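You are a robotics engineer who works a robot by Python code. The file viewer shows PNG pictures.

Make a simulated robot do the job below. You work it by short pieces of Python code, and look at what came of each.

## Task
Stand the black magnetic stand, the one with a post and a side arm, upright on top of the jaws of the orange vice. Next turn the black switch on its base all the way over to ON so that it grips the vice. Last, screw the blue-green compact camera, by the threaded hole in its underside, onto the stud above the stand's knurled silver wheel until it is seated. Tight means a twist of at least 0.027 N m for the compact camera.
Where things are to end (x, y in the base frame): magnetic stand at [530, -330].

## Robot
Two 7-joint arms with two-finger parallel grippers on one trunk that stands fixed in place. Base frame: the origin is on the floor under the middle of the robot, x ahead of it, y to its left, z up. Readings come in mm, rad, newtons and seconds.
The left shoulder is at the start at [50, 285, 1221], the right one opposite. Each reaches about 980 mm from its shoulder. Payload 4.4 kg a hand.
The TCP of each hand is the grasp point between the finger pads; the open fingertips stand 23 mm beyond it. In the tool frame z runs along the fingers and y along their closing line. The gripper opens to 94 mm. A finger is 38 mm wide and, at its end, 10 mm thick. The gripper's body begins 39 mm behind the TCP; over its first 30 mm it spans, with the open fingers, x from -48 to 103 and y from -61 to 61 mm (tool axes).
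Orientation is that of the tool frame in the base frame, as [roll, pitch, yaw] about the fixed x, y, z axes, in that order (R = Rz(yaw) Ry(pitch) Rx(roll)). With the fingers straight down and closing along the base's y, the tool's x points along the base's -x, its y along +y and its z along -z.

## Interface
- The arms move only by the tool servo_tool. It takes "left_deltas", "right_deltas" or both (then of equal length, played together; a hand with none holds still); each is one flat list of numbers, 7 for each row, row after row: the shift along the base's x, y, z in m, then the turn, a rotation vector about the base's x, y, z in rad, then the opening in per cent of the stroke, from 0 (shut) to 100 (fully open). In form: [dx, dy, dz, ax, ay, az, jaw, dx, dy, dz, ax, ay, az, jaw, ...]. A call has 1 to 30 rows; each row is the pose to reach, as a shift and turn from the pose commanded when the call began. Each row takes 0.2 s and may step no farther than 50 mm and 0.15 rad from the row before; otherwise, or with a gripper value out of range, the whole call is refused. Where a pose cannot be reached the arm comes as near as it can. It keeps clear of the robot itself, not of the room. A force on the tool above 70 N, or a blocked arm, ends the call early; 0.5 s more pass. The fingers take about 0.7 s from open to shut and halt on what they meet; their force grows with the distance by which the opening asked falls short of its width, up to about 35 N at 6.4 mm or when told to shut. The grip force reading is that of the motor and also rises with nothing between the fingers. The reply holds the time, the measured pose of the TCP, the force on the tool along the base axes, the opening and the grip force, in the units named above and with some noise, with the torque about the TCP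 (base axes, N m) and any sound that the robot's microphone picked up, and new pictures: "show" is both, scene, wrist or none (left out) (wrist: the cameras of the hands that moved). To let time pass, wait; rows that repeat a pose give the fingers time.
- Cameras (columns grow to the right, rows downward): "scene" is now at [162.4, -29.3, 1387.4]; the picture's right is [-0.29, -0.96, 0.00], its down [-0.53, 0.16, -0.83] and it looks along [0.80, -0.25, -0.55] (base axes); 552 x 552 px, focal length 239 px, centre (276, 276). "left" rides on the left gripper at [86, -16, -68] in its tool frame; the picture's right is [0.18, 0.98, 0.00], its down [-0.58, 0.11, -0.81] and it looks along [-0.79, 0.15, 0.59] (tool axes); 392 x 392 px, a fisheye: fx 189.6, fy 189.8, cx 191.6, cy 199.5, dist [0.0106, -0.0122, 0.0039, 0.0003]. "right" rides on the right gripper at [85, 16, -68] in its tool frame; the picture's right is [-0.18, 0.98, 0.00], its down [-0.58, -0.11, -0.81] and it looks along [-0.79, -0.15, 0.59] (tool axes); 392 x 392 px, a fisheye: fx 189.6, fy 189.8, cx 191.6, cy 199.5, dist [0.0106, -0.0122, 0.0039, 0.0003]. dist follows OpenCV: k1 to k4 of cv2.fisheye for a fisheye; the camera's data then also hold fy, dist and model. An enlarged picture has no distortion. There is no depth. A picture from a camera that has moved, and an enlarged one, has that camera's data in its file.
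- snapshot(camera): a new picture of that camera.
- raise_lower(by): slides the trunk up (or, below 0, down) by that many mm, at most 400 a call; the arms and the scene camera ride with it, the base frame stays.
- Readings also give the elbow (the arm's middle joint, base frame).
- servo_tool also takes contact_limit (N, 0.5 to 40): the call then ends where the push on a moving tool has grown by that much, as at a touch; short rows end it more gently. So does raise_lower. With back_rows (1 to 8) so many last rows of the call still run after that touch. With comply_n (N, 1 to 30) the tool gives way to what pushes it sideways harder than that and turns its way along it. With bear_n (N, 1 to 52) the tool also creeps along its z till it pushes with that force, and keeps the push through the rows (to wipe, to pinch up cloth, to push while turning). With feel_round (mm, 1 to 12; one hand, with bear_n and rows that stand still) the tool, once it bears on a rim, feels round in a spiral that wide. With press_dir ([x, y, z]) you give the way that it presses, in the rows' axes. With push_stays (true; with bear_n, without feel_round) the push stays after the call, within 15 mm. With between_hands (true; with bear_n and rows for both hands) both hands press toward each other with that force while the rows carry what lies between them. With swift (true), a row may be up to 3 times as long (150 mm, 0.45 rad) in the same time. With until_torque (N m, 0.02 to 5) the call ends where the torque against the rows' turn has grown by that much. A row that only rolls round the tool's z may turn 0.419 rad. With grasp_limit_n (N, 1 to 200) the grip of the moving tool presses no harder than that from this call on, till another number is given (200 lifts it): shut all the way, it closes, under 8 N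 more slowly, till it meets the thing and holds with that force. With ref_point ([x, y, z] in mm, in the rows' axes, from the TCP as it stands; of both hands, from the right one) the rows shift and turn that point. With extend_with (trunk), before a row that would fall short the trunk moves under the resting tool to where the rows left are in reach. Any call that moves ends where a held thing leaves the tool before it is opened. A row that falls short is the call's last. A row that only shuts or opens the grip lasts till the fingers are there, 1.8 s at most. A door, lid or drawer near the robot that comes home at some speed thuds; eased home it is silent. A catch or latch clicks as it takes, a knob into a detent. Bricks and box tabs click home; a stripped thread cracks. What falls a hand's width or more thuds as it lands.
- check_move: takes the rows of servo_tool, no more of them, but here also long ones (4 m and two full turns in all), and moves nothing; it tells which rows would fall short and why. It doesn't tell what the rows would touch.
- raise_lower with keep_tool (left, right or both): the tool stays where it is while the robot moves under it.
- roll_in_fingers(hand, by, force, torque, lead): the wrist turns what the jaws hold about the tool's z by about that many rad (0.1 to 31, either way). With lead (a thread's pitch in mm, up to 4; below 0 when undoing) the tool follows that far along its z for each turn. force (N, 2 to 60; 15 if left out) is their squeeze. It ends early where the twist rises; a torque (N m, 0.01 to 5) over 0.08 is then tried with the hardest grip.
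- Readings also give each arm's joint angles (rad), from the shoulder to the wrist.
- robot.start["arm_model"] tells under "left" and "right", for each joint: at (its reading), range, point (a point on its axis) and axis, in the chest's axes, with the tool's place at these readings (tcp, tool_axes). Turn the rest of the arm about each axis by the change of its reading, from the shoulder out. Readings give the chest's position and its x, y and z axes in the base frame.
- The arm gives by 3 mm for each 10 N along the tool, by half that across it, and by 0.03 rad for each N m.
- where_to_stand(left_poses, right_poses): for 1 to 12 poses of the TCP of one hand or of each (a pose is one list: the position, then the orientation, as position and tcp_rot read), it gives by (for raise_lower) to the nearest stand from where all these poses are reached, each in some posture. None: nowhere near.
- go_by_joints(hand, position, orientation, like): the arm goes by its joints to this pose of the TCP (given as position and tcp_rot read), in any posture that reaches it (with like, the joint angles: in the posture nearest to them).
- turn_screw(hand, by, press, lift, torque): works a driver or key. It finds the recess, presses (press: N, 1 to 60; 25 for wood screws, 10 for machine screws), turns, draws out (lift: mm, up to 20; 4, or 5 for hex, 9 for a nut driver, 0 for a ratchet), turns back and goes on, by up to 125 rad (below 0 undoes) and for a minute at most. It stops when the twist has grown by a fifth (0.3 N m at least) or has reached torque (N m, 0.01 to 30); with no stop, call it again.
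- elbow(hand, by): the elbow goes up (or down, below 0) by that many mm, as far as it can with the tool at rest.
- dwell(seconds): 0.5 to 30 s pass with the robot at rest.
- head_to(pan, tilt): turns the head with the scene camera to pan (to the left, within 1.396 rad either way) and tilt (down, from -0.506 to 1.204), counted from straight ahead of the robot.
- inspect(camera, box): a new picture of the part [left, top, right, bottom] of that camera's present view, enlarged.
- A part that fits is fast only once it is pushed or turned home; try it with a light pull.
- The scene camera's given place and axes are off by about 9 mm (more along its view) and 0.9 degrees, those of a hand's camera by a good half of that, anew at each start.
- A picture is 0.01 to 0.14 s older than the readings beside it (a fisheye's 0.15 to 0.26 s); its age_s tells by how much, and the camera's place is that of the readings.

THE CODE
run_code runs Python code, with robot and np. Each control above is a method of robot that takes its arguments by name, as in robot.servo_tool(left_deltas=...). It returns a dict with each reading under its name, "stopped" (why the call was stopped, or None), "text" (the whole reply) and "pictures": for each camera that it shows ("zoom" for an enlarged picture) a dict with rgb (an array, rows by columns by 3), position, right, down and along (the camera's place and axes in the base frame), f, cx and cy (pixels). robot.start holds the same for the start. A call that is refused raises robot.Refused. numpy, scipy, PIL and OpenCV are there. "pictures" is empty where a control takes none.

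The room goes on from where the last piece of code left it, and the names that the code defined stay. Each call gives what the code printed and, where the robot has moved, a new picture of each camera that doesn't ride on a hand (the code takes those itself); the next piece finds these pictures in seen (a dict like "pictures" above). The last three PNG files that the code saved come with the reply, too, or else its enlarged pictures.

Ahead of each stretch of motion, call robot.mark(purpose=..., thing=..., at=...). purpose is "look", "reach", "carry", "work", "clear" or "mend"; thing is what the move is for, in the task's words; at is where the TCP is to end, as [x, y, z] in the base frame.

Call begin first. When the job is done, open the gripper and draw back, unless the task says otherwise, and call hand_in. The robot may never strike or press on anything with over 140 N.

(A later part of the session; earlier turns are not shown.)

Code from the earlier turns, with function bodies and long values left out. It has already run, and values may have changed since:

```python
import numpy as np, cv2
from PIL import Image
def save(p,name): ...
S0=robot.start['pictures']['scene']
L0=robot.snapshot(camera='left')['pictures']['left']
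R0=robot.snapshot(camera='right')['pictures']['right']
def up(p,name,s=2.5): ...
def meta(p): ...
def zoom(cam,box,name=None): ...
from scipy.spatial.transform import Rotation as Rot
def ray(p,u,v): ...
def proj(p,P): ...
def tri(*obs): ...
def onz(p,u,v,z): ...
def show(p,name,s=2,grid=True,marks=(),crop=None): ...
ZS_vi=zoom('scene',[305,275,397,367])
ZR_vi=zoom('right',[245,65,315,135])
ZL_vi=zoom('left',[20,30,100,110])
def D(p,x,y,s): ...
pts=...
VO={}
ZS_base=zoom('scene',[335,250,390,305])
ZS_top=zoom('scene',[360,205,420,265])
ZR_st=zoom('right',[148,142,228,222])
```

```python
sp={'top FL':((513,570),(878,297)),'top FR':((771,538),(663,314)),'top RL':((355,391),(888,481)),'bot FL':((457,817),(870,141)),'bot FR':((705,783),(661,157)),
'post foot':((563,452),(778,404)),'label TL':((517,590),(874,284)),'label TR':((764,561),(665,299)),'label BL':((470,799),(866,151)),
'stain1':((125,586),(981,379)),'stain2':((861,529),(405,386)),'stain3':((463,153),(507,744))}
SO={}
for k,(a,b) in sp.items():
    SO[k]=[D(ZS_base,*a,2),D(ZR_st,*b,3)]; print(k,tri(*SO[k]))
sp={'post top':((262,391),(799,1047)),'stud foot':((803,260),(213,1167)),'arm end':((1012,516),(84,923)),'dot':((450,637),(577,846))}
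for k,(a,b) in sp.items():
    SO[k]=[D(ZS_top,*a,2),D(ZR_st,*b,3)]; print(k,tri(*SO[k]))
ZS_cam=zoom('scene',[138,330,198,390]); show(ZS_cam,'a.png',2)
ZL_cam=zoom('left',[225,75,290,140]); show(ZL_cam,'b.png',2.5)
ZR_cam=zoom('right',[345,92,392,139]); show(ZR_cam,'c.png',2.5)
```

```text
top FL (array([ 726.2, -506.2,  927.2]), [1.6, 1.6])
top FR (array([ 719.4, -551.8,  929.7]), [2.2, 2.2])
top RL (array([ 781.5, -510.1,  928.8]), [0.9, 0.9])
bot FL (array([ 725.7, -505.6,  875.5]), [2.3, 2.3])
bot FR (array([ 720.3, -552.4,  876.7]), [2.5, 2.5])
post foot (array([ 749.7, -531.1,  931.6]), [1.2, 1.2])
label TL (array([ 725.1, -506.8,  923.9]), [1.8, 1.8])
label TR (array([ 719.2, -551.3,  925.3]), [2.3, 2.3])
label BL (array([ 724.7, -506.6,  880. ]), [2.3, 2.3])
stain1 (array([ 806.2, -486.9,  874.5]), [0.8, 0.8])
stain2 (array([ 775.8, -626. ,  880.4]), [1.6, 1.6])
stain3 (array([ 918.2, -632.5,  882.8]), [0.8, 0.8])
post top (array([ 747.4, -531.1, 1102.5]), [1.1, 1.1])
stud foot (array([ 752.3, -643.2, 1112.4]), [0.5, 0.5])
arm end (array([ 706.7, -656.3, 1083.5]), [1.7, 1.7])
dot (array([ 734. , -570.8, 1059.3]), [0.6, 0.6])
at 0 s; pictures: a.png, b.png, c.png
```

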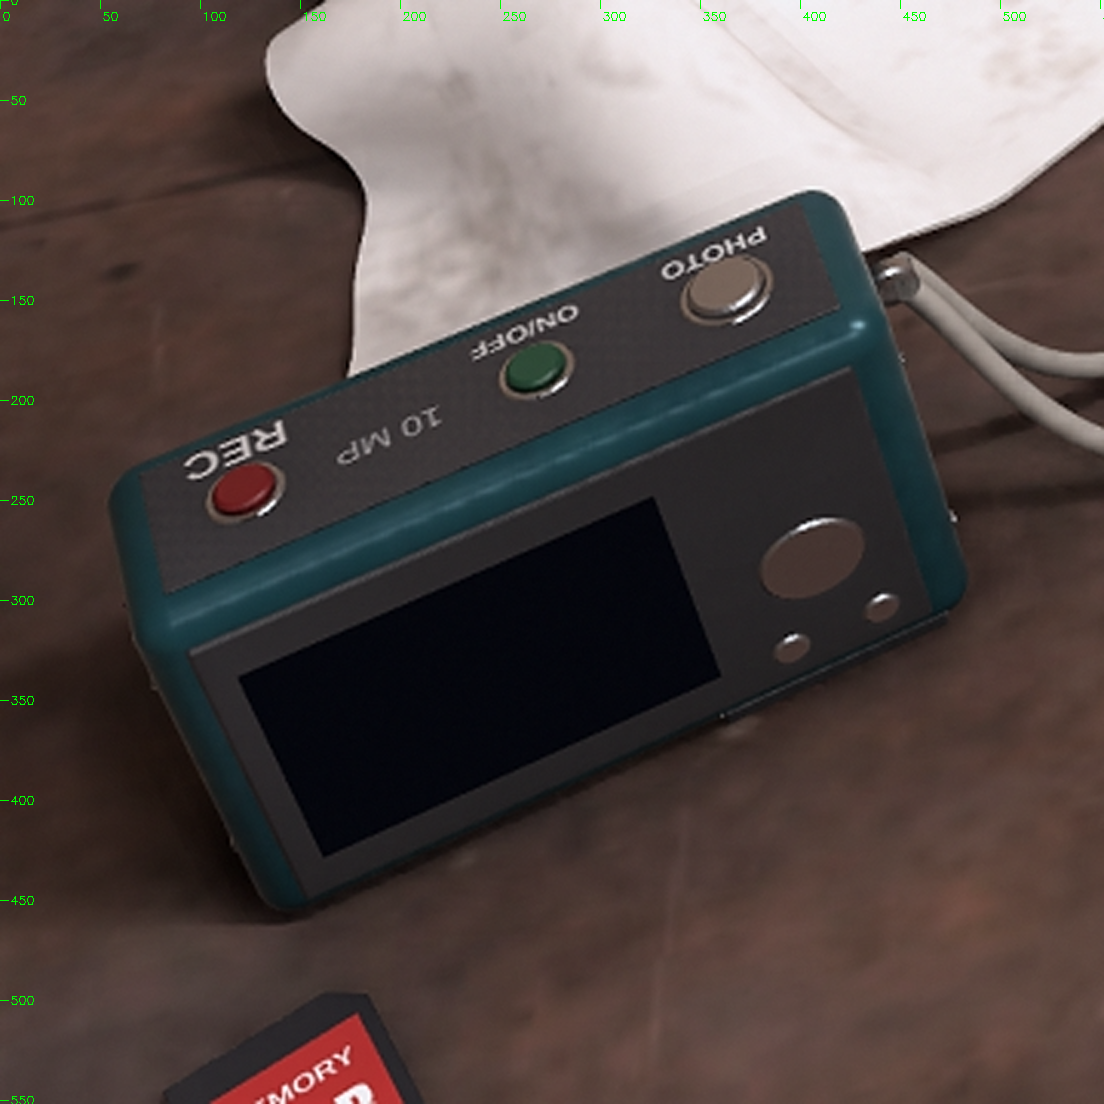

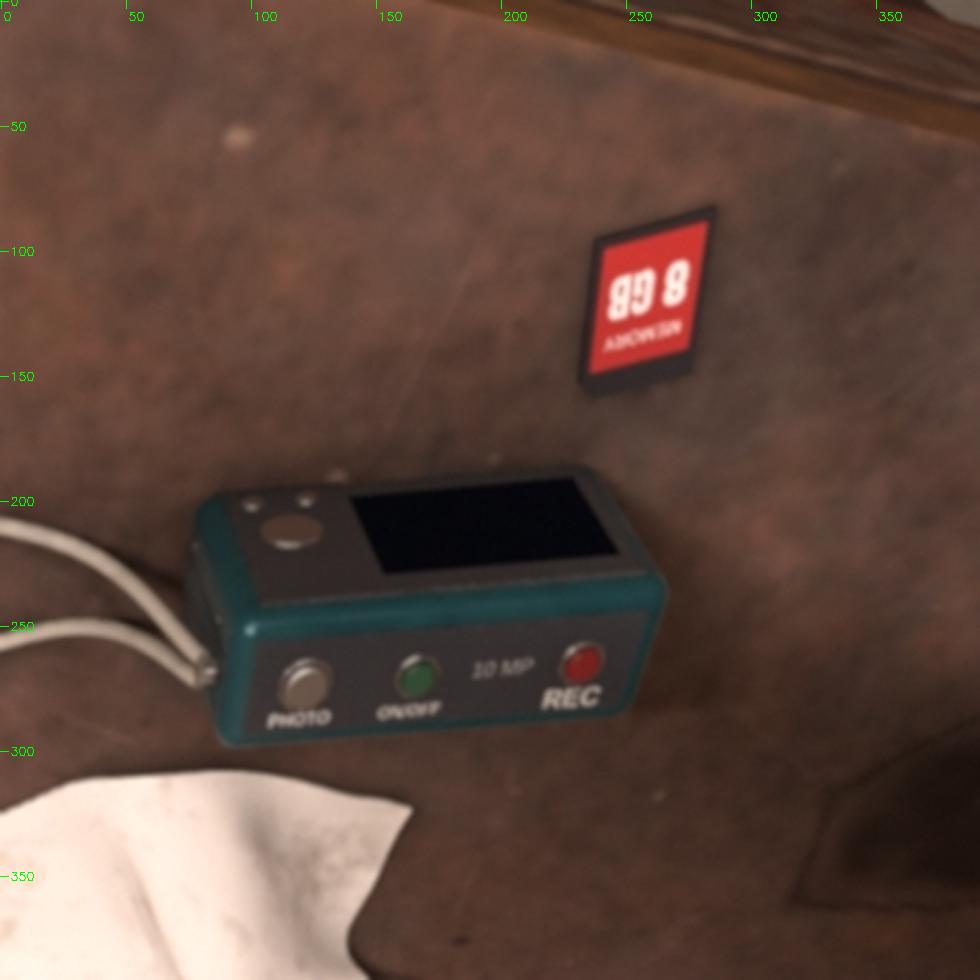

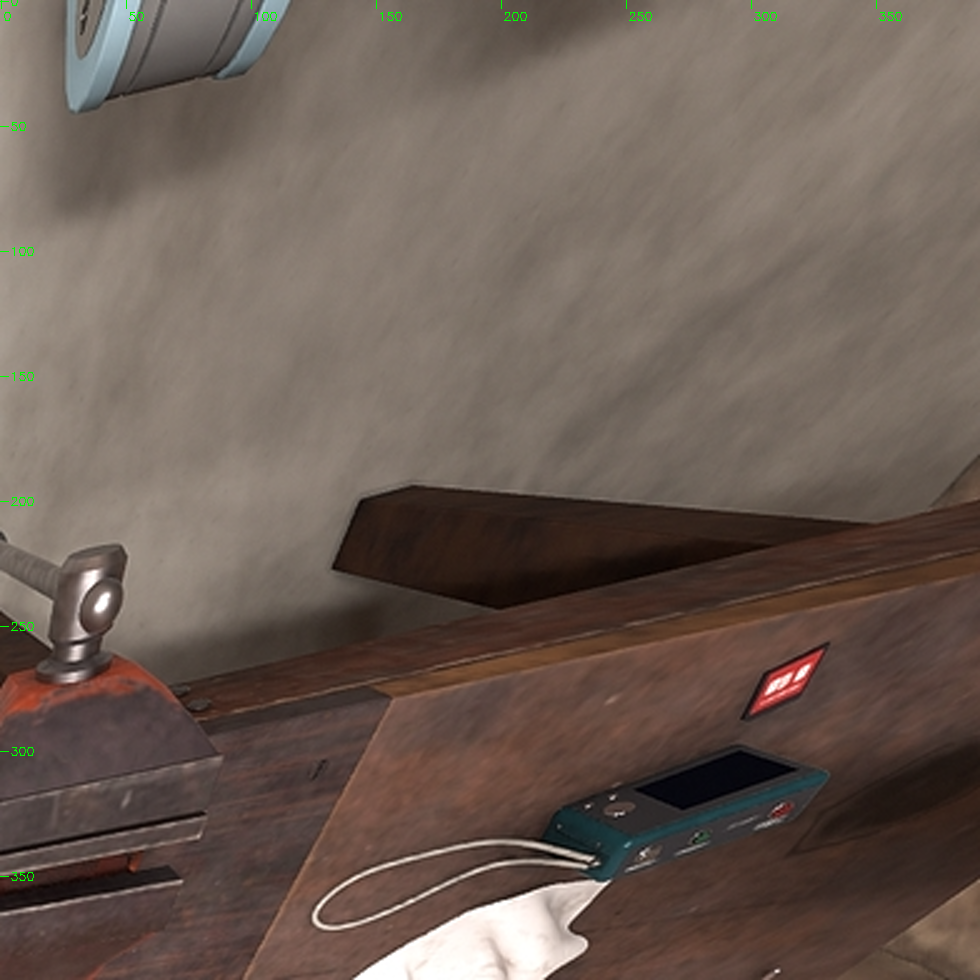

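```python
cp={'rec':((243,487),(581,664),(781,811)),'onoff':((535,365),(417,677),(699,839)),'photo':((724,284),(305,686),(649,853)),
'scr TL':((239,678),(620,553),(797,768)),'scr TR':((653,497),(384,574),(680,809)),'scr BL':((324,857),(572,478),(740,751)),'scr BR':((721,676),(350,497),(636,790)),
'dial':((812,559),(291,530),(620,808)),'lug':((897,278),(205,671),(596,861))}
CO={}
for k,(a,b,c) in cp.items():
    CO[k]=[D(ZS_cam,*a,2),D(ZL_cam,*b,2.5),D(ZR_cam,*c,2.5)]; print(k,tri(*CO[k]))
CO['card']=[D(ZS_cam,359,1014,2),D(ZL_cam,588,375,2.5)]
# bundle adjustment
from scipy.optimize import least_squares
def camname(p):
    if 'cam' in p: return p['cam']
    for n,q in (('scene',S0),('left',L0),('right',R0)):
        if np.linalg.norm(np.array(p['position'])-q['position'])<2: return n
def axes(p): return np.array([p['right'],p['down'],p['along']]).T
def corr(p,c):
    q=dict(p); A=axes(p); q['position']=np.array(p['position'])+A@c[:3]
    B=A@Rot.from_rotvec(c[3:]).as_matrix(); q['right'],q['down'],q['along']=B.T
    return q
CAL={n:np.zeros(6) for n in ('scene','left','right')}
def BA(OBS,extra=None,verbose=True):
    names=list(OBS); X0=np.array([tri(*OBS[k])[0] for k in names])
    sig={'scene':np.array([4,4,7,.009,.009,.009]),'left':np.array([2.5,2.5,4,.005,.005,.005]),'right':np.array([2.5,2.5,4,.005,.005,.005])}
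    def res(x):
        C={n:x[6*i:6*i+6] for i,n in enumerate(CAL)}; X=x[18:].reshape(-1,3); r=[]
        for k,P in zip(names,X):
            for p,u,v in OBS[k]:
                o,d=ray(corr(p,C[camname(p)]),u,v); w=P-o; r+=list(np.cross(w,d)/0.4)
        for n in C: r+=list(C[n]/sig[n])
        if extra: r+=list(extra(dict(zip(names,X))))
        return np.array(r)
    s=least_squares(res,np.r_[np.zeros(18),X0.ravel()],x_scale=np.r_[[1,1,1,.002,.002,.002]*3,np.ones(X0.size)])
    C={n:s.x[6*i:6*i+6] for i,n in enumerate(CAL)}; X=dict(zip(names,s.x[18:].reshape(-1,3)))
    if verbose:
        print('cost',s.cost,len(s.fun))
        for n in C: print(n,C[n].round(4))
        for k in names: print(k,X[k].round(1),tri(*[(corr(p,C[camname(p)]),u,v) for p,u,v in OBS[k]])[1])
    return C,X
OBS={**VO,**SO,**CO}
def extra(X):
    zs=[X[k][2] for k in ('rearjaw FL','rearjaw FR','rearjaw RL')]
    t=[X[k][2] for k in ('stain1','stain2','stain3','bot FL','bot FR')]+[X['card'][2]-2]
    return list((np.array(zs)-np.mean(zs))/.5)+list((np.array(t)-np.mean(t))/1.2)+list((X['post top']-X['post foot'])[:2]/1.0)
CAL,X=BA(OBS,extra)
```

```text
rec (array([594.6, 147.7, 921.1]), [3.8, 6.0, 3.4])
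onoff (array([604.5, 113.5, 920.6]), [3.7, 5.7, 3.4])
photo (array([610.1,  89.8, 920.8]), [3.3, 4.9, 2.1])
scr TL (array([576.3, 150. , 906.9]), [3.8, 6.2, 3.4])
scr TR (array([590.2, 101.5, 906.1]), [3.7, 5.7, 2.9])
scr BL (array([575.9, 149.5, 871. ]), [4.1, 6.0, 3.7])
scr BR (array([588.4, 100.6, 872.4]), [4.1, 5.3, 3.4])
dial (array([593.2,  85.9, 884.7]), [3.5, 4.8, 2.9])
lug (array([614.9,  69.9, 911. ]), [3.6, 4.5, 2.0])
cost 44.57339358455115 293
scene [-8.4370e-01 -6.6794e+00  7.3622e+00 -6.2000e-03 -6.1000e-03 -3.1000e-03]
left [-1.0345e+00 -2.1825e+00  9.2729e+00  4.9000e-03  7.0000e-04 -4.9000e-03]
right [ 2.83800e-01 -6.42200e-01 -1.19649e+01 -9.00000e-03  7.00000e-04
 -1.30000e-03]
rearjaw FL [ 526.  -259.4 1001. ] [0.4, 0.2, 0.4]
rearjaw FR [ 526.4 -385.3 1000.7] [0.1, 0.3, 0.2]
rearjaw RL [ 555.1 -259.5 1001.6] [0.1, 0.2, 0.4]
plate RL [ 503.2 -259.5 1001.6] [0.4, 0.2, 0.3]
plate RR [ 503.7 -385.3 1000.8] [0.3, 0.1, 0.2]
plate FL [ 492.5 -259.6 1000.8] [0.3, 0.2, 0.4]
plate FR [ 493.  -385.5 1000.3] [0.1, 0.2, 0.3]
body FL [ 467.  -261.   996.1] [0.2, 0.2, 0.2]
body FR [ 467.6 -384.2  995.8] [0.4, 0.3, 0.1]
top FL [ 736.8 -505.   921.8] [0.2, 0.2]
top FR [ 732.  -552.6  922.5] [0.1, 0.1]
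top RL [ 794.2 -509.3  922.7] [0.0, 0.0]
bot FL [ 735.8 -504.4  869.7] [0.2, 0.2]
bot FR [ 732.1 -553.   869.3] [0.1, 0.1]
post foot [ 762.7 -531.3  924.7] [0.3, 0.3]
label TL [ 735.6 -505.6  918.5] [0.0, 0.0]
label TR [ 731.6 -552.1  918.1] [0.2, 0.2]
label BL [ 734.7 -505.3  874.4] [0.2, 0.2]
stain1 [ 817.9 -485.1  868.9] [0.0, 0.0]
stain2 [ 793.4 -630.9  869. ] [0.2, 0.2]
stain3 [ 943.2 -638.7  869.6] [0.3, 0.3]
post top [ 763.  -531.7 1098. ] [0.6, 0.6]
stud foot [ 778.  -654.  1103.1] [0.0, 0.0]
arm end [ 730.5 -668.1 1072.6] [0.7, 0.7]
dot [ 751.3 -574.  1052.2] [0.1, 0.1]
rec [587.8 140.9 933. ] [0.2, 0.3, 0.3]
onoff [597.6 107.9 932.5] [0.1, 0.6, 0.6]
photo [603.2  85.  932.6] [0.7, 0.2, 0.8]
scr TL [570.2 143.3 918.8] [0.3, 0.1, 0.4]
scr TR [584.1  96.4 918. ] [0.5, 0.3, 0.5]
scr BL [570.2 143.2 883.1] [0.4, 0.1, 0.3]
scr BR [582.8  95.8 884.4] [0.7, 0.2, 0.6]
dial [587.3  81.6 896.6] [0.2, 0.2, 0.1]
lug [608.2  66.  922.7] [0.2, 0.6, 0.4]
card [554.2 140.5 871.5] [0.2, 0.2]
at 0 s; pictures: none, as the robot has not moved
```

```python
def Rrpy(r): return Rot.from_euler('xyz',r).as_matrix()
st=robot.start
PL=np.array(st['left_position']);RL=Rrpy(st['left_tcp_rot']);PR=np.array(st['right_position']);RR=Rrpy(st['right_tcp_rot'])
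def tips(P,R,w): return [P+R@np.array([sx*19,sy*w/2,23]) for sy in(-1,1) for sx in (-1,1)]
ZR_f1=zoom('right',[70,140,160,240]); show(ZR_f1,'a.png',2.5,marks=tips(PR,RR,94.3))
ZR_f2=zoom('right',[240,120,330,230]); show(ZR_f2,'b.png',2.5,marks=tips(PR,RR,94.3))
ZS_lf=zoom('scene',[175,160,295,280]); show(ZS_lf,'c.png',2,marks=tips(PL,RL,94.3))
```

```text
at 0 s; pictures: a.png, b.png, c.png
```

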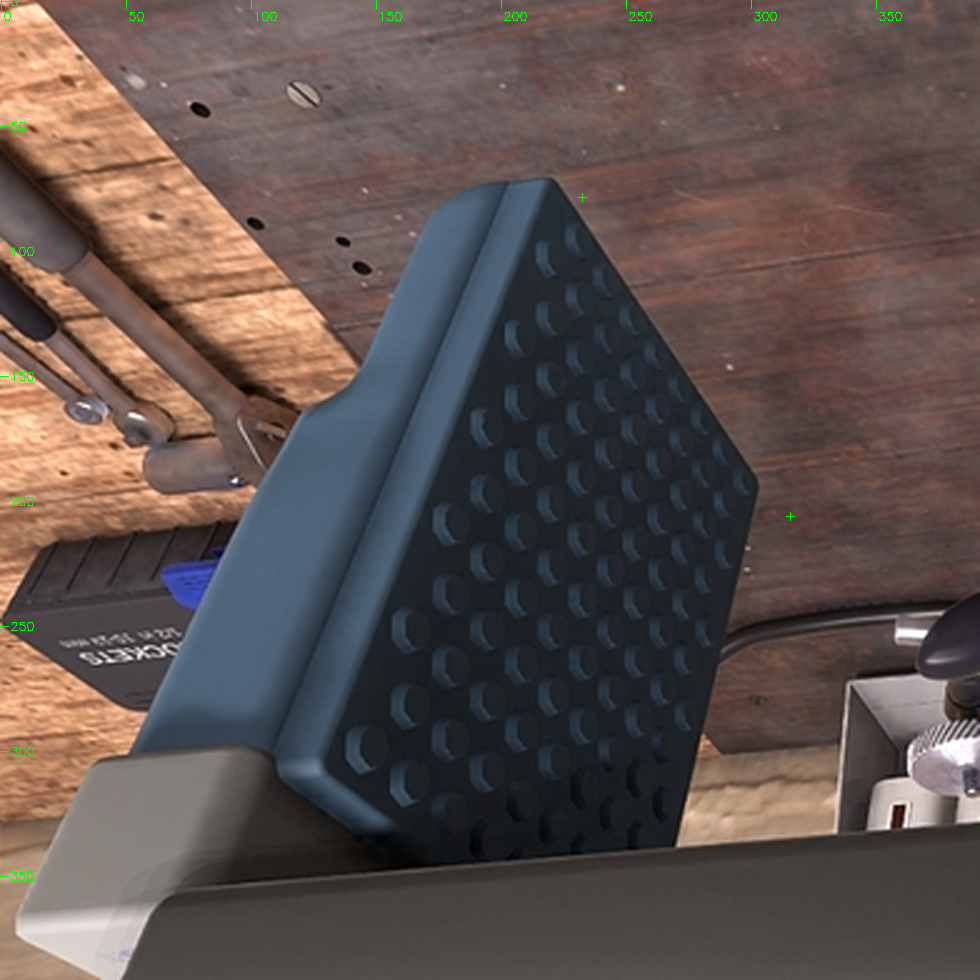

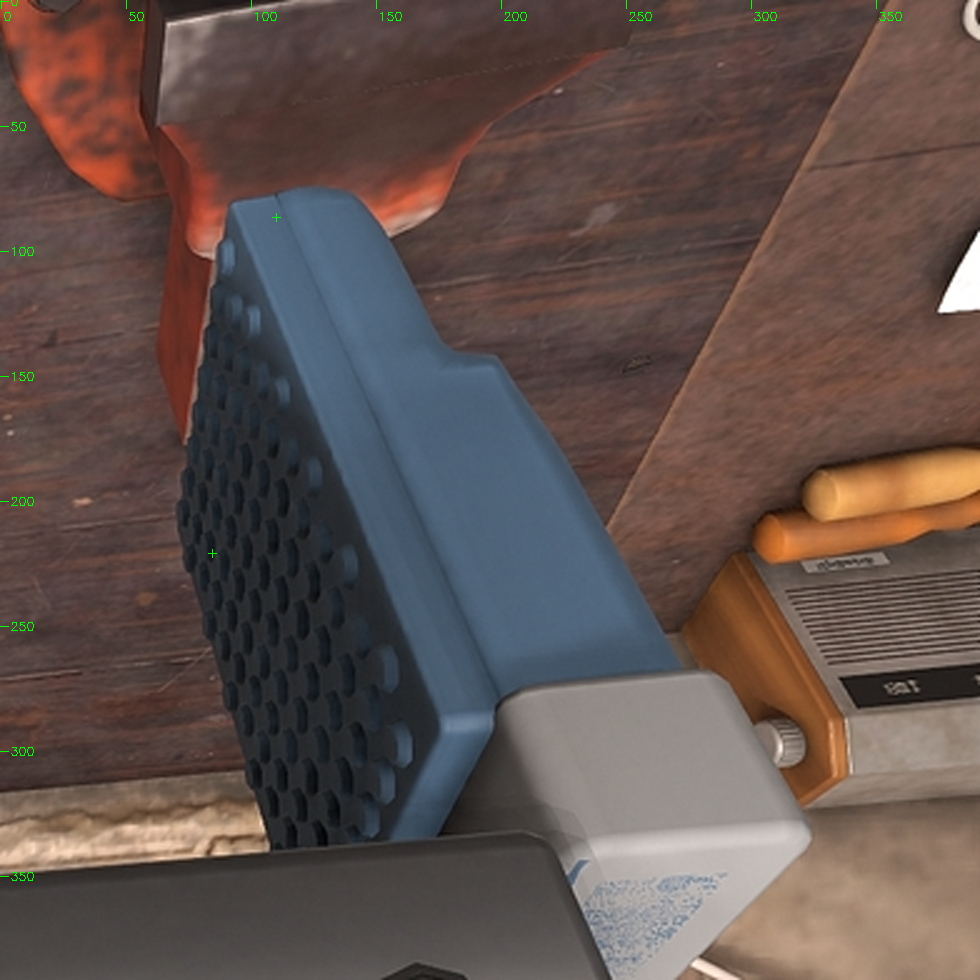

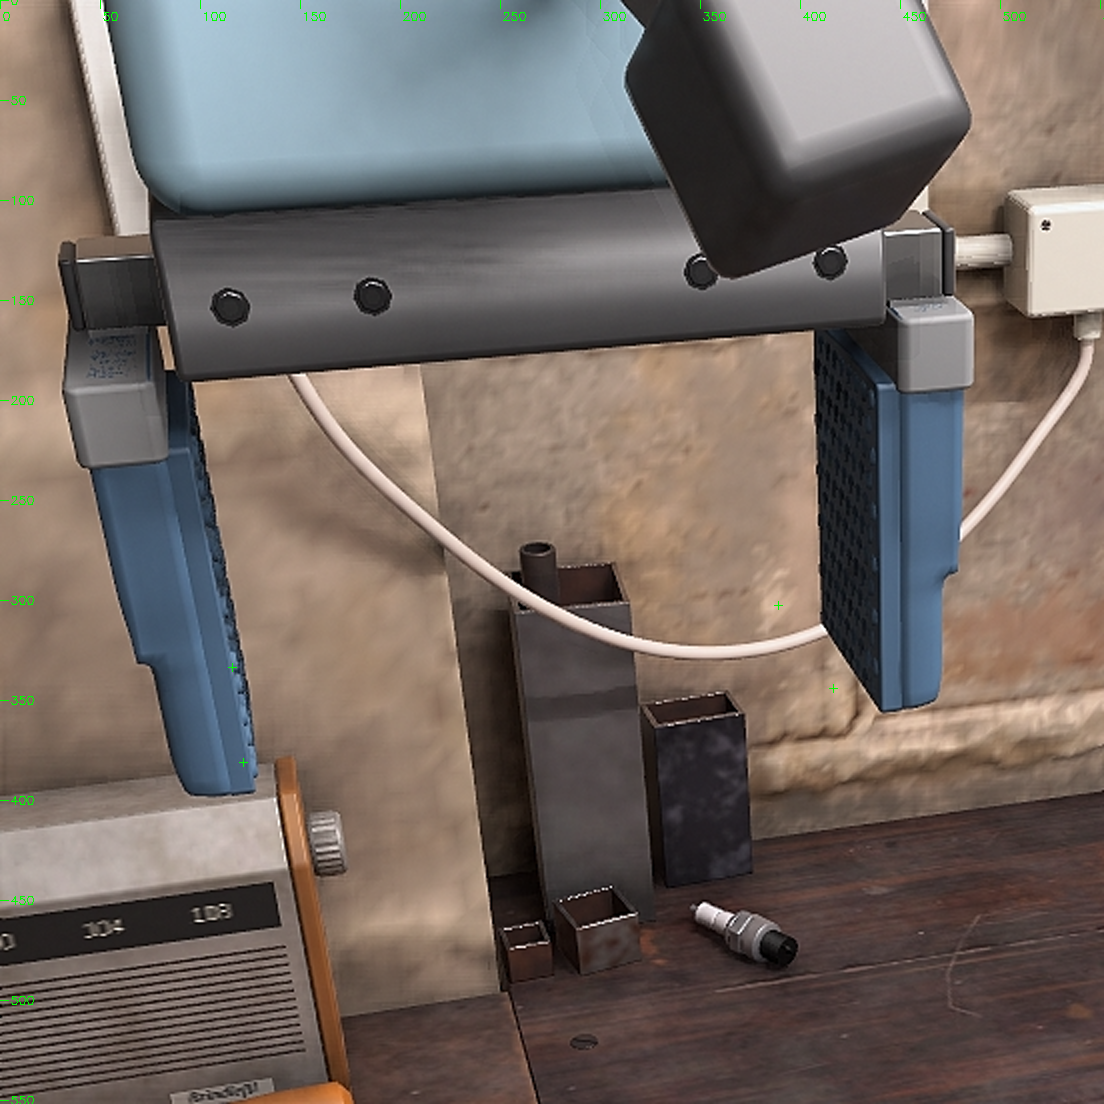

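```python
ZL_f1=zoom('left',[50,105,140,215]); show(ZL_f1,'a.png',2.5,marks=tips(PL,RL,94.3))
ZL_f2=zoom('left',[240,135,330,235]); show(ZL_f2,'b.png',2.5,marks=tips(PL,RL,94.3))
ZS_rf=zoom('scene',[470,140,552,222]); show(ZS_rf,'c.png',2,marks=tips(PR,RR,94.3))
```

```text
at 0 s; pictures: a.png, b.png, c.png
```

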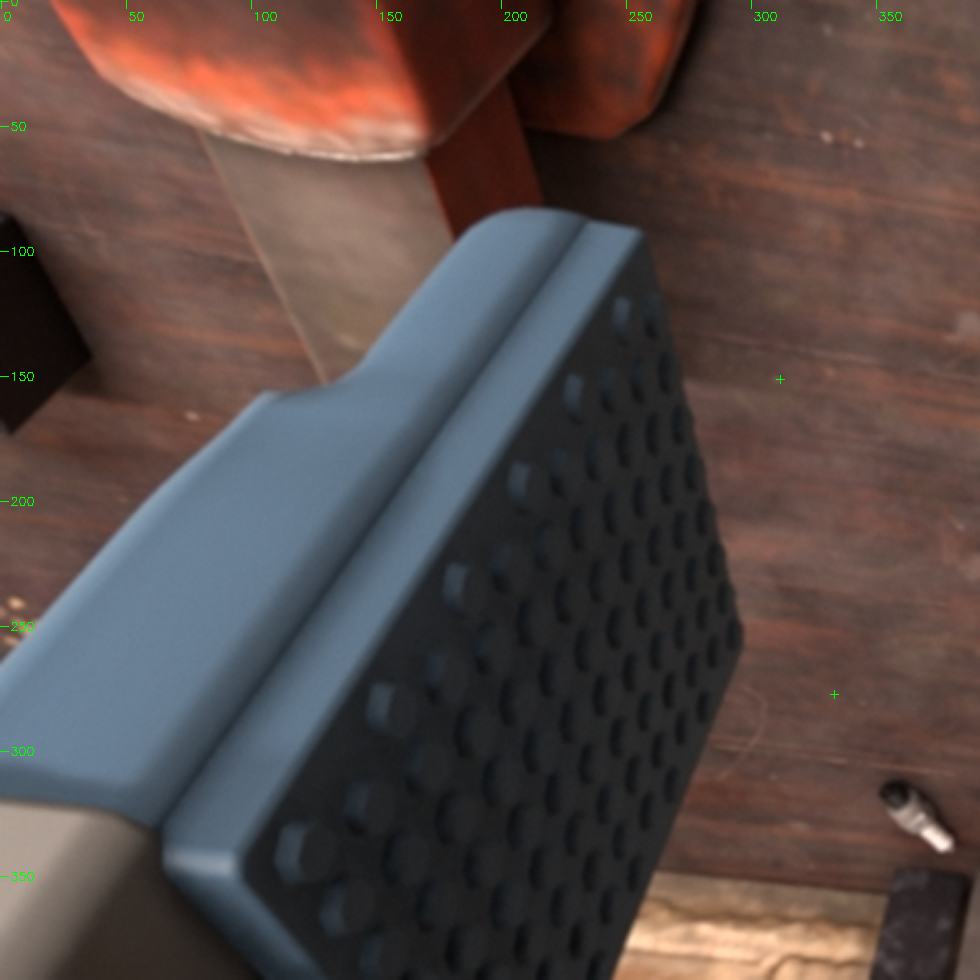

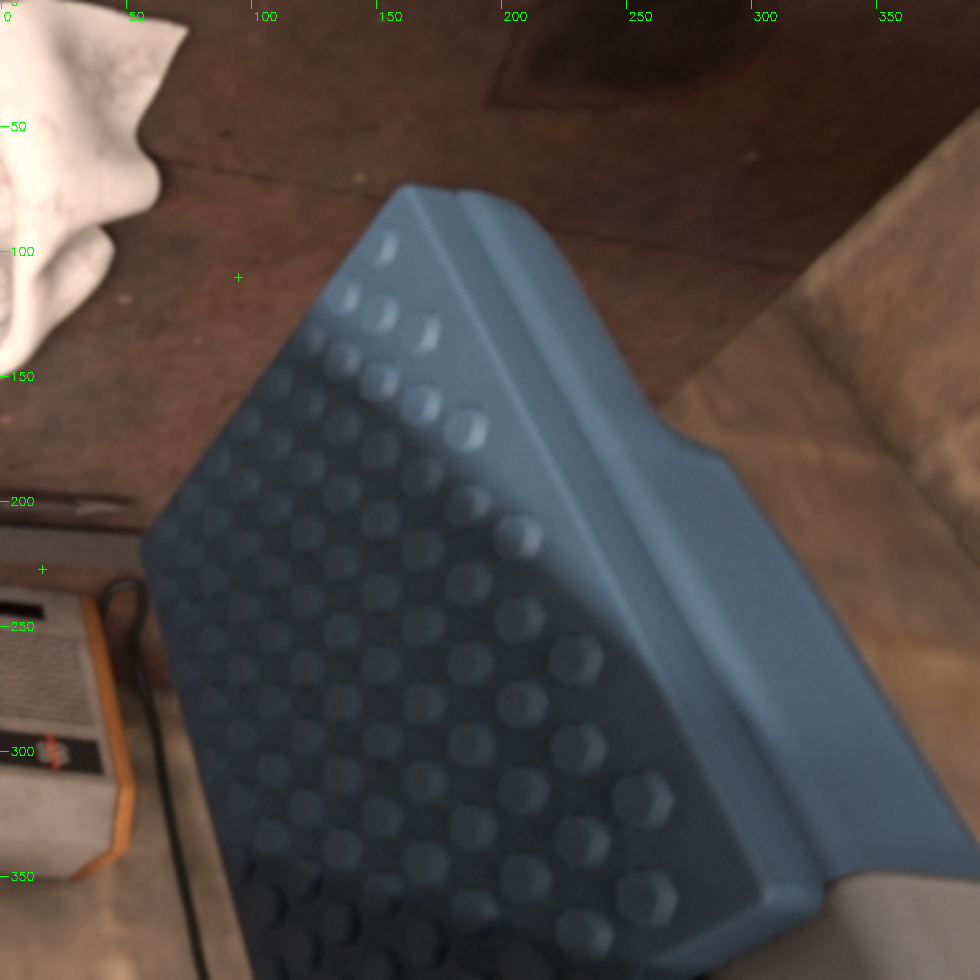

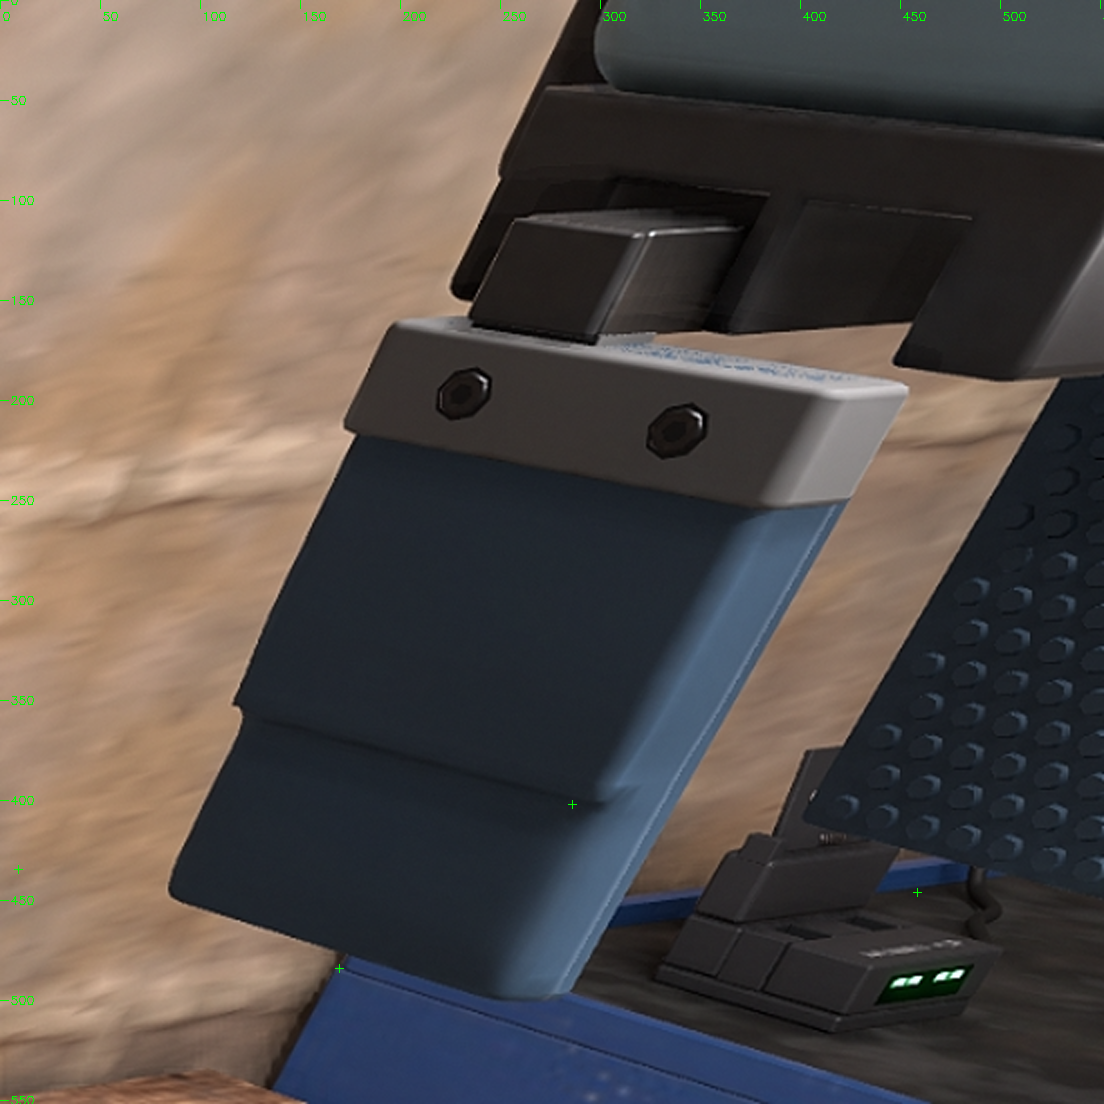

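```python
# known marks: (obs, P, R, sx, sy, opening)
KM=[(D(ZR_f1,554,178,2.5),PR,RR,1,-1,94.3),(D(ZR_f1,759,487,2.5),PR,RR,-1,-1,94.3),(D(ZR_f2,230,201,2.5),PR,RR,1,1,94.3),(D(ZR_f2,180,517,2.5),PR,RR,-1,1,94.3),
(D(ZL_f1,641,230,2.5),PL,RL,1,-1,94.3),(D(ZL_f1,742,646,2.5),PL,RL,-1,-1,94.3),(D(ZL_f2,403,184,2.5),PL,RL,1,1,94.3),(D(ZL_f2,139,542,2.5),PL,RL,-1,1,94.3),
(D(ZS_lf,255,793,2),PL,RL,1,1,94.3),(D(ZS_lf,884,711,2),PL,RL,1,-1,94.3),(D(ZS_lf,823,640,2),PL,RL,-1,-1,94.3),
(D(ZS_rf,571,991,2),PR,RR,1,1,94.3),(D(ZS_rf,803,820,2),PR,RR,-1,-1,94.3)]
def BA(OBS,extra=None,verbose=True,sobs=0.4):
    names=list(OBS); X0=np.array([tri(*OBS[k])[0] for k in names])
    sig={'scene':np.array([5,5,12,.009,.009,.009]),'left':np.array([3,3,8,.006,.006,.006]),'right':np.array([3,3,8,.006,.006,.006])}
    def res(x):
        C={n:x[6*i:6*i+6] for i,n in enumerate(CAL)}; g=x[18:21]; X=x[21:].reshape(-1,3); r=[]
        for k,P in zip(names,X):
            for p,u,v in OBS[k]:
                o,d=ray(corr(p,C[camname(p)]),u,v); w=P-o; r+=list(np.cross(w,d)/sobs)
        for (p,u,v),P,R,sx,sy,w in KM:
            Q=P+R@np.array([sx*(19+g[0]),sy*(w/2+g[1]),23+g[2]])
            o,d=ray(corr(p,C[camname(p)]),u,v); r+=list(np.cross(Q-o,d)/(0.8 if camname(p)=='scene' else 0.3))
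        r+=list((g-[0,.5,0])/.7)
        for n in C: r+=list(C[n]/sig[n])
        if extra: r+=list(extra(dict(zip(names,X))))
        return np.array(r)
    s=least_squares(res,np.r_[np.zeros(21),X0.ravel()],x_scale=np.r_[[1,1,1,.002,.002,.002]*3,1,1,1,np.ones(X0.size)])
    C={n:s.x[6*i:6*i+6] for i,n in enumerate(CAL)}; X=dict(zip(names,s.x[21:].reshape(-1,3))); g=s.x[18:21]
    if verbose:
        print('cost',s.cost,len(s.fun),'g',g.round(2))
        for n in C: print(n,C[n][:3].round(1),C[n][3:].round(4))
        for k in names: print(k,X[k].round(1),tri(*[(corr(p,C[camname(p)]),u,v) for p,u,v in OBS[k]])[1])
        print([round(float(np.linalg.norm(np.cross(P+R@np.array([sx*(19+g[0]),sy*(w/2+g[1]),23+g[2]])-ray(corr(p,C[camname(p)]),u,v)[0],ray(corr(p,C[camname(p)]),u,v)[1]))),1) for (p,u,v),P,R,sx,sy,w in KM])
    return C,X
CAL,X=BA(OBS,extra)
```

```text
cost 55.220141325988834 335 g [-0.44  0.94  0.17]
scene [-7.9 -9.  17.8] [-0.0052 -0.001  -0.0002]
left [-0.2  1.6 21.5] [ 0.0033 -0.0062 -0.0034]
right [ 3.7  1.5 -3.5] [-0.0109 -0.0052  0.0019]
rearjaw FL [ 537.5 -258.5  996.5] [0.5, 0.1, 0.5]
rearjaw FR [ 537.1 -384.9  996.2] [0.2, 0.4, 0.2]
rearjaw RL [ 566.7 -258.8  997.1] [0.2, 0.2, 0.4]
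plate RL [ 514.6 -258.5  997. ] [0.3, 0.1, 0.3]
plate RR [ 514.4 -384.8  996.4] [0.2, 0.0, 0.2]
plate FL [ 503.9 -258.5  996.2] [0.3, 0.2, 0.4]
plate FR [ 503.6 -384.8  995.9] [0.1, 0.3, 0.3]
body FL [ 478.3 -259.8  991.5] [0.1, 0.1, 0.1]
body FR [ 478.1 -383.4  991.3] [0.5, 0.5, 0.1]
top FL [ 748.  -506.6  917. ] [0.2, 0.2]
top FR [ 742.9 -554.4  917.8] [0.1, 0.1]
top RL [ 805.7 -511.3  917.9] [0.0, 0.0]
bot FL [ 747.1 -506.   864.7] [0.2, 0.2]
bot FR [ 743.1 -554.9  864.3] [0.1, 0.1]
post foot [ 773.9 -533.2  920. ] [0.3, 0.3]
label TL [ 746.8 -507.2  913.7] [0.0, 0.0]
label TR [ 742.6 -553.9  913.3] [0.1, 0.1]
label BL [ 745.9 -507.   869.5] [0.2, 0.2]
stain1 [ 829.7 -487.3  863.9] [0.1, 0.1]
stain2 [ 804.5 -633.7  863.9] [0.2, 0.2]
stain3 [ 955.1 -642.6  864.5] [0.2, 0.2]
post top [ 774.1 -533.5 1093.9] [0.6, 0.6]
stud foot [ 788.8 -656.6 1099. ] [0.0, 0.0]
arm end [ 741.  -670.6 1068.2] [0.7, 0.7]
dot [ 762.2 -575.9 1047.9] [0.1, 0.1]
rec [602.  142.3 928. ] [0.2, 0.4, 0.4]
onoff [611.6 109.1 927.6] [0.1, 0.6, 0.6]
photo [617.1  86.2 927.7] [0.7, 0.2, 0.8]
scr TL [584.5 144.8 913.7] [0.3, 0.0, 0.4]
scr TR [598.1  97.8 912.9] [0.5, 0.3, 0.5]
scr BL [584.6 144.7 877.8] [0.4, 0.1, 0.4]
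scr BR [596.8  97.1 879.2] [0.7, 0.1, 0.6]
dial [601.3  82.8 891.5] [0.2, 0.3, 0.2]
lug [622.1  67.1 917.8] [0.2, 0.6, 0.4]
card [568.5 142.1 866.2] [0.1, 0.1]
[0.2, 0.4, 0.2, 0.5, 0.3, 0.4, 0.1, 0.0, 0.4, 0.4, 2.6, 0.4, 0.8]
at 0 s; pictures: none, as the robot has not moved
```

```python
def cc(p): return corr(p,CAL[camname(p)])
def ctri(*obs): return tri(*[(cc(p),u,v) for p,u,v in obs])
for k,(a,b) in {'knob1 c':((322,592),(777,868)),'knob1 top':((352,463),(772,977)),'knob1 bot':((292,722),(785,762)),'knob2 c':((905,495),(223,928)),'fine bot':((470,640),(541,850))}.items():
    print(k,ctri(D(ZS_top,*a,2),D(ZR_st,*b,3)))
for k,(a,b) in {'sw tail up':((579,755),(802,144)),'sw tail low':((598,782),(812,141)),'sw tip':((755,656),(692,222)),'sw tail base up':((549,720),(825,198)),'sw shoulder':((712,660),(712,203))}.items():
    print(k,ctri(D(ZS_base,*a,2),D(ZR_st,*b,3)))
# housing box
A=axes(L0);c0=L0['position']
hp=[((720,277),(1,-1,'f')),((900,222),(-1,-1,'f')),((970,120),(-1,-1,'r')),((626,77),(1,1,'f')),((800,165),(1,-1,'r'))]
def hres(x):
    r=[]
    for (u,v),(sa,sb,e) in hp:
        Q=c0+A@np.array([sa*x[0],sb*x[1],x[2] if e=='f' else x[3]])+x[4:7]
        r+=list(proj(cc(ZS_lf),Q)-np.array(D(ZS_lf,u,v,2)[1:]))
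    return np.r_[r,x[4:7]/2]
s=least_squares(hres,[15,15,0,-25,0,0,0]);print(s.x.round(1),s.fun.round(1))
for sa in(1,-1):
    for sb in (1,-1):
        for e in (2,3): print((RL.T@(c0+A@np.array([sa*s.x[0],sb*s.x[1],s.x[e]])+s.x[4:7]-PL)).round(0))
ZS_v2=zoom('scene',[325,320,405,430]); show(ZS_v2,'a.png',2)
ZR_v2=zoom('right',[235,28,305,98]); show(ZR_v2,'b.png',2.5)
```

```text
knob1 c (array([ 748.7, -533.5, 1068.4]), [0.2, 0.2])
knob1 top (array([ 751.9, -535.6, 1090.5]), [0.5, 0.5])
knob1 bot (array([ 744.8, -530.8, 1046.1]), [0.2, 0.2])
knob2 c (array([ 735.1, -638.8, 1078.1]), [0.0, 0.0])
fine bot (array([ 766.6, -584.6, 1044.4]), [0.4, 0.4])
sw tail up (array([ 733.9, -519.7,  882.2]), [2.3, 2.3])
sw tail low (array([ 728.5, -517.8,  883.8]), [0.6, 0.6])
sw tip (array([ 729.9, -545.5,  903.6]), [0.3, 0.3])
sw tail base up (array([ 742.7, -516.8,  887.1]), [0.4, 0.4])
sw shoulder (array([ 731.4, -540.3,  900.1]), [2.1, 2.1])
[ 10.2  10.2  -9.1 -33.    0.3   0.8   0.6] [-5.8 -5.4 -4.6 10.4  6.1  5.6 13.1 -3.7 -8.4 -6.1  0.2  0.4  0.3]
[ 88.  -5. -83.]
[107.  -9. -97.]
[100.  -7. -67.]
[119. -11. -81.]
[ 84. -25. -83.]
[103. -29. -97.]
[ 96. -27. -67.]
[115. -31. -81.]
at 0 s; pictures: a.png, b.png
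```

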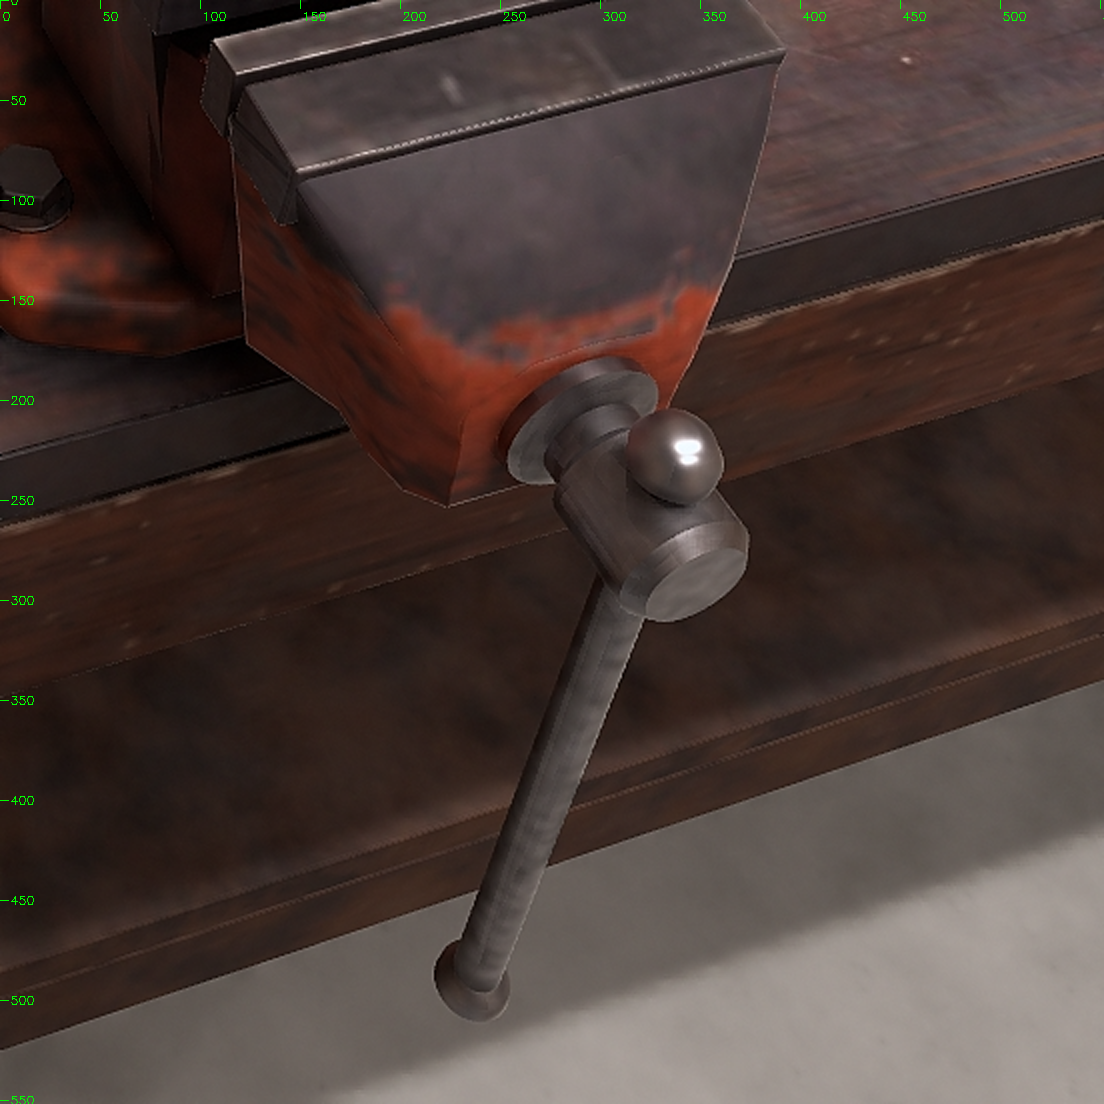

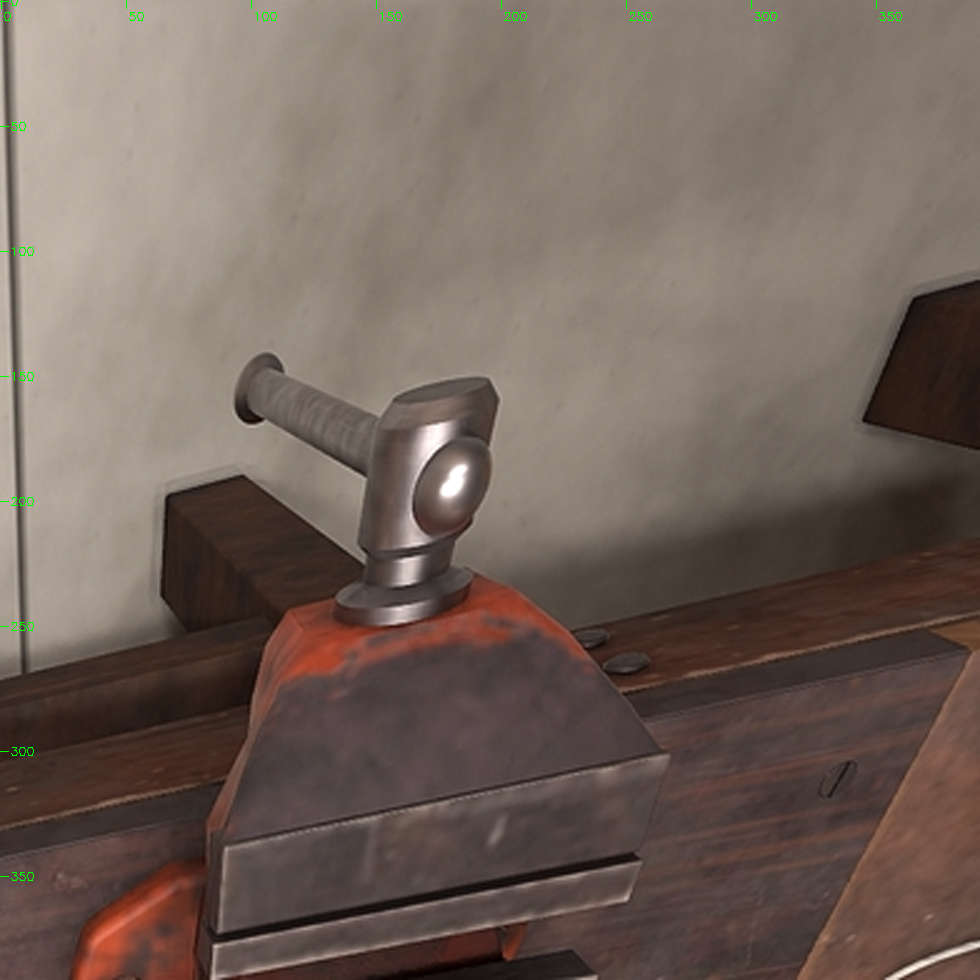

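```python
print('ball',ctri(D(ZS_v2,675,456,2),D(ZR_v2,452,486,2.5)),'end',ctri(D(ZS_v2,696,586,2),D(ZR_v2,440,391,2.5)),'collar top',ctri(D(ZS_v2,600,357,2),D(ZR_v2,410,622,2.5)))
AM=robot.start['arm_model']
def FK(hand,q,chest=np.array([1.0,-.9,1220.7])):
    m=AM[hand]; R=np.eye(3); t=np.zeros(3); pts=[]
    for i in range(7):
        p=np.array(m['point'][i]); pts.append(R@p+t+chest)
        Ri=Rot.from_rotvec(np.array(m['axis'][i])*(q[i]-m['at'][i])).as_matrix()
        t=t+R@(p-Ri@p); R=R@Ri
    return R@np.array(m['tcp'])+t+chest, R@np.array(m['tool_axes']).T, pts
def IK(hand,P,R,q0,chest=np.array([1.0,-.9,1220.7]),w=3.):
    rg=np.array(AM[hand]['range']); q0=np.clip(q0,rg[:,0]+.02,rg[:,1]-.02)
    def f(q):
        p,r,_=FK(hand,q,chest); return np.r_[p-P,300*Rot.from_matrix(r@R.T).as_rotvec(),w*(q-q0)]
    s=least_squares(f,q0,bounds=(rg[:,0]+.01,rg[:,1]-.01)); return s.x,np.linalg.norm(s.fun[:6])
def Rz(a): return Rot.from_euler('z',a,degrees=True).as_matrix()
def Ry(a): return Rot.from_euler('y',a,degrees=True).as_matrix()
def Rx(a): return Rot.from_euler('x',a,degrees=True).as_matrix()
RDOWN=np.diag([-1.,1,-1]); RFWD=np.array([[0,0,1],[0,-1,0],[1,0,0.]])
def rpy(R): return list(Rot.from_matrix(R).as_euler('xyz'))
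CMD={'right':[PR.copy(),RDOWN.copy(),100.],'left':[PL.copy(),RDOWN.copy(),100.]}
def rows(hand,poses):
    P0,R0,_=CMD[hand]; out=[]
    for P,R,j in poses:
        out+=list((np.array(P)-P0)/1000)+list(Rot.from_matrix(R@R0.T).as_rotvec())+[float(j)]
    return [float(x) for x in out]
def steps(hand,poses):
    pp=[CMD[hand]]+list(poses)
    return (round(max(np.linalg.norm(np.array(a[0])-b[0]) for a,b in zip(pp,pp[1:])),1),round(max(Rot.from_matrix(a[1]@b[1].T).magnitude() for a,b in zip(pp,pp[1:])),3))
def ease(n,a=.2):
    t=(np.arange(n)+.5)/n; v=np.minimum(1,np.minimum(t/a,(1-t)/a)) if a>0 else np.ones(n); s=np.cumsum(v); return s/s[-1]
def bez(pts,s):
    pts=[np.array(p,float) for p in pts]
    while len(pts)>1: pts=[a*(1-s)+b*s for a,b in zip(pts,pts[1:])]
    return pts[0]
def slerp(R0,R1,s): return Rot.from_rotvec(s*Rot.from_matrix(R1@R0.T).as_rotvec()).as_matrix()@R0
def line(hand,P,R=None,j=None,n=5,a=.25,via=(),start=None):
    P0,R0,j0=start or CMD[hand]; R=R0 if R is None else R; j=j0 if j is None else j
    return [(bez([P0,*via,P],s),slerp(R0,R,s),j0+(j-j0)*s) for s in ease(n,a)]
LAST={}
def brief(r,hand='right'):
    LAST.update({k:v for k,v in r.items() if k not in('pictures',)})
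    print('t',r['time'],'stopped',r['stopped'])
    for k in r:
        if k.startswith(hand) or k not in robot.start: print('  ',k,r[k])
def meas(r,hand='right'): return np.array(r[hand+'_position']),Rrpy(r[hand+'_tcp_rot'])
def go(hand,poses,other=None,**kw):
    a={hand+'_deltas':rows(hand,poses)}; oh='left' if hand=='right' else 'right'
    if other: a[oh+'_deltas']=rows(oh,other)
    r=robot.servo_tool(**a,**kw)
    if r['stopped'] or any(k in kw for k in('bear_n','comply_n')):
        P,R=meas(r,hand); CMD[hand]=[P,R,poses[-1][2]]
    else: CMD[hand]=[np.array(poses[-1][0],float),poses[-1][1],poses[-1][2]]
    if other: CMD[oh]=[np.array(other[-1][0],float),other[-1][1],other[-1][2]]
    brief(r,hand); return r
qR=np.array(st['right_joint angles'])
print(FK('right',qR)[0])
# approach path
Ppre=np.array([690,-526,972.]); 
def appr(n=28):
    out=[]
    for s in ease(n,.15):
        R=Rz(-5*s)@Ry(-90*s)@RDOWN@Rz(179.99*s)
        out.append((bez([PR,[520,-520,1230],[590,-520,1000],Ppre],s),R,100-45*s))
    return out
ap=appr(); print(steps('right',ap))
q=qR
for P,R,j in ap[3::4]:
    q,e=IK('right',P,R,q); print(P.round(0),q.round(2),round(e,1),FK('right',q)[2][3].round(0))
print(robot.check_move(right_deltas=rows('right',ap))['text'])
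for P,R in [([774,-533,972],Rz(-5)@RFWD),([700,-500,1140],RFWD),([533,-325,1105],RFWD),([475,-325,1024],RFWD@Rz(60)),([475,-325,1024],RFWD),([475,-325,1024],RFWD@Rz(-60))]:
    q,e=IK('right',np.array(P),R,q); print(P,q.round(2),round(e,1),FK('right',q)[2][3].round(0))
```

```text
ball (array([ 417.8, -321.2,  950.5]), [0.2, 0.2]) end (array([ 402.3, -321. ,  927.7]), [0.1, 0.1]) collar top (array([ 446.1, -323.8,  946.5]), [0.2, 0.2])
[ 423.40763715 -498.50266775 1291.69866079]
(np.float64(20.4), 0.151)
[ 445. -501. 1274.] [ 0.01  1.93  0.31  1.99 -1.17  1.59 -2.38] 0.0 [  69. -677. 1375.]
[ 490. -510. 1220.] [-0.03  1.83  0.26  2.04 -1.44  1.31 -1.8 ] 0.0 [  74. -690. 1334.]
[ 534. -516. 1154.] [-0.18  1.72  0.25  2.08 -1.81  1.02 -1.15] 0.1 [  82. -700. 1284.]
[ 577. -519. 1085.] [-0.57  1.72  0.39  2.05 -2.32  0.69 -0.26] 0.1 [ 105. -700. 1271.]
[ 620. -522. 1024.] [-1.14  1.76  0.81  1.94 -2.85  0.56  0.7 ] 28.1 [ 143. -695. 1247.]
[ 667. -525.  982.] [-1.14  1.87  0.78  1.81 -2.85  0.48  1.3 ] 117.5 [ 180. -684. 1264.]
[ 690. -526.  972.] [-1.14  1.92  0.78  1.75 -2.85  0.48  1.59] 155.7 [ 200. -675. 1273.]
right hand would fall short: row 20, 21, 22, 23, 24, 25, 26 (row 20: joint 1, 5 at its end (1 is at the shoulder); short by 19.0 mm and 0.157 rad; another posture of the arm reaches the last pose; with extend_with the robot looks for a place from which the rows are in reach)
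[774, -533, 972] [-1.14  2.31  0.57  1.48 -2.85  0.57  1.98] 155.2 [ 323. -589. 1327.]
[700, -500, 1140] [-1.14  1.86  1.03  1.81 -2.85  0.45  1.46] 76.6 [ 179. -684. 1268.]
[533, -325, 1105] [-1.14  1.91  1.07  2.4  -2.85  1.11  1.6 ] 109.1 [ 197. -676. 1277.]
[475, -325, 1024] [-1.14  1.83  0.96  2.5  -2.85  1.11  2.64] 156.9 [ 168. -688. 1261.]
[475, -325, 1024] [-1.14  1.83  0.96  2.5  -2.85  1.12  1.6 ] 156.9 [ 169. -687. 1262.]
[475, -325, 1024] [-1.14  1.83  0.96  2.5  -2.85  1.12  0.55] 156.9 [ 169. -687. 1262.]
at 0 s; pictures: scene
```

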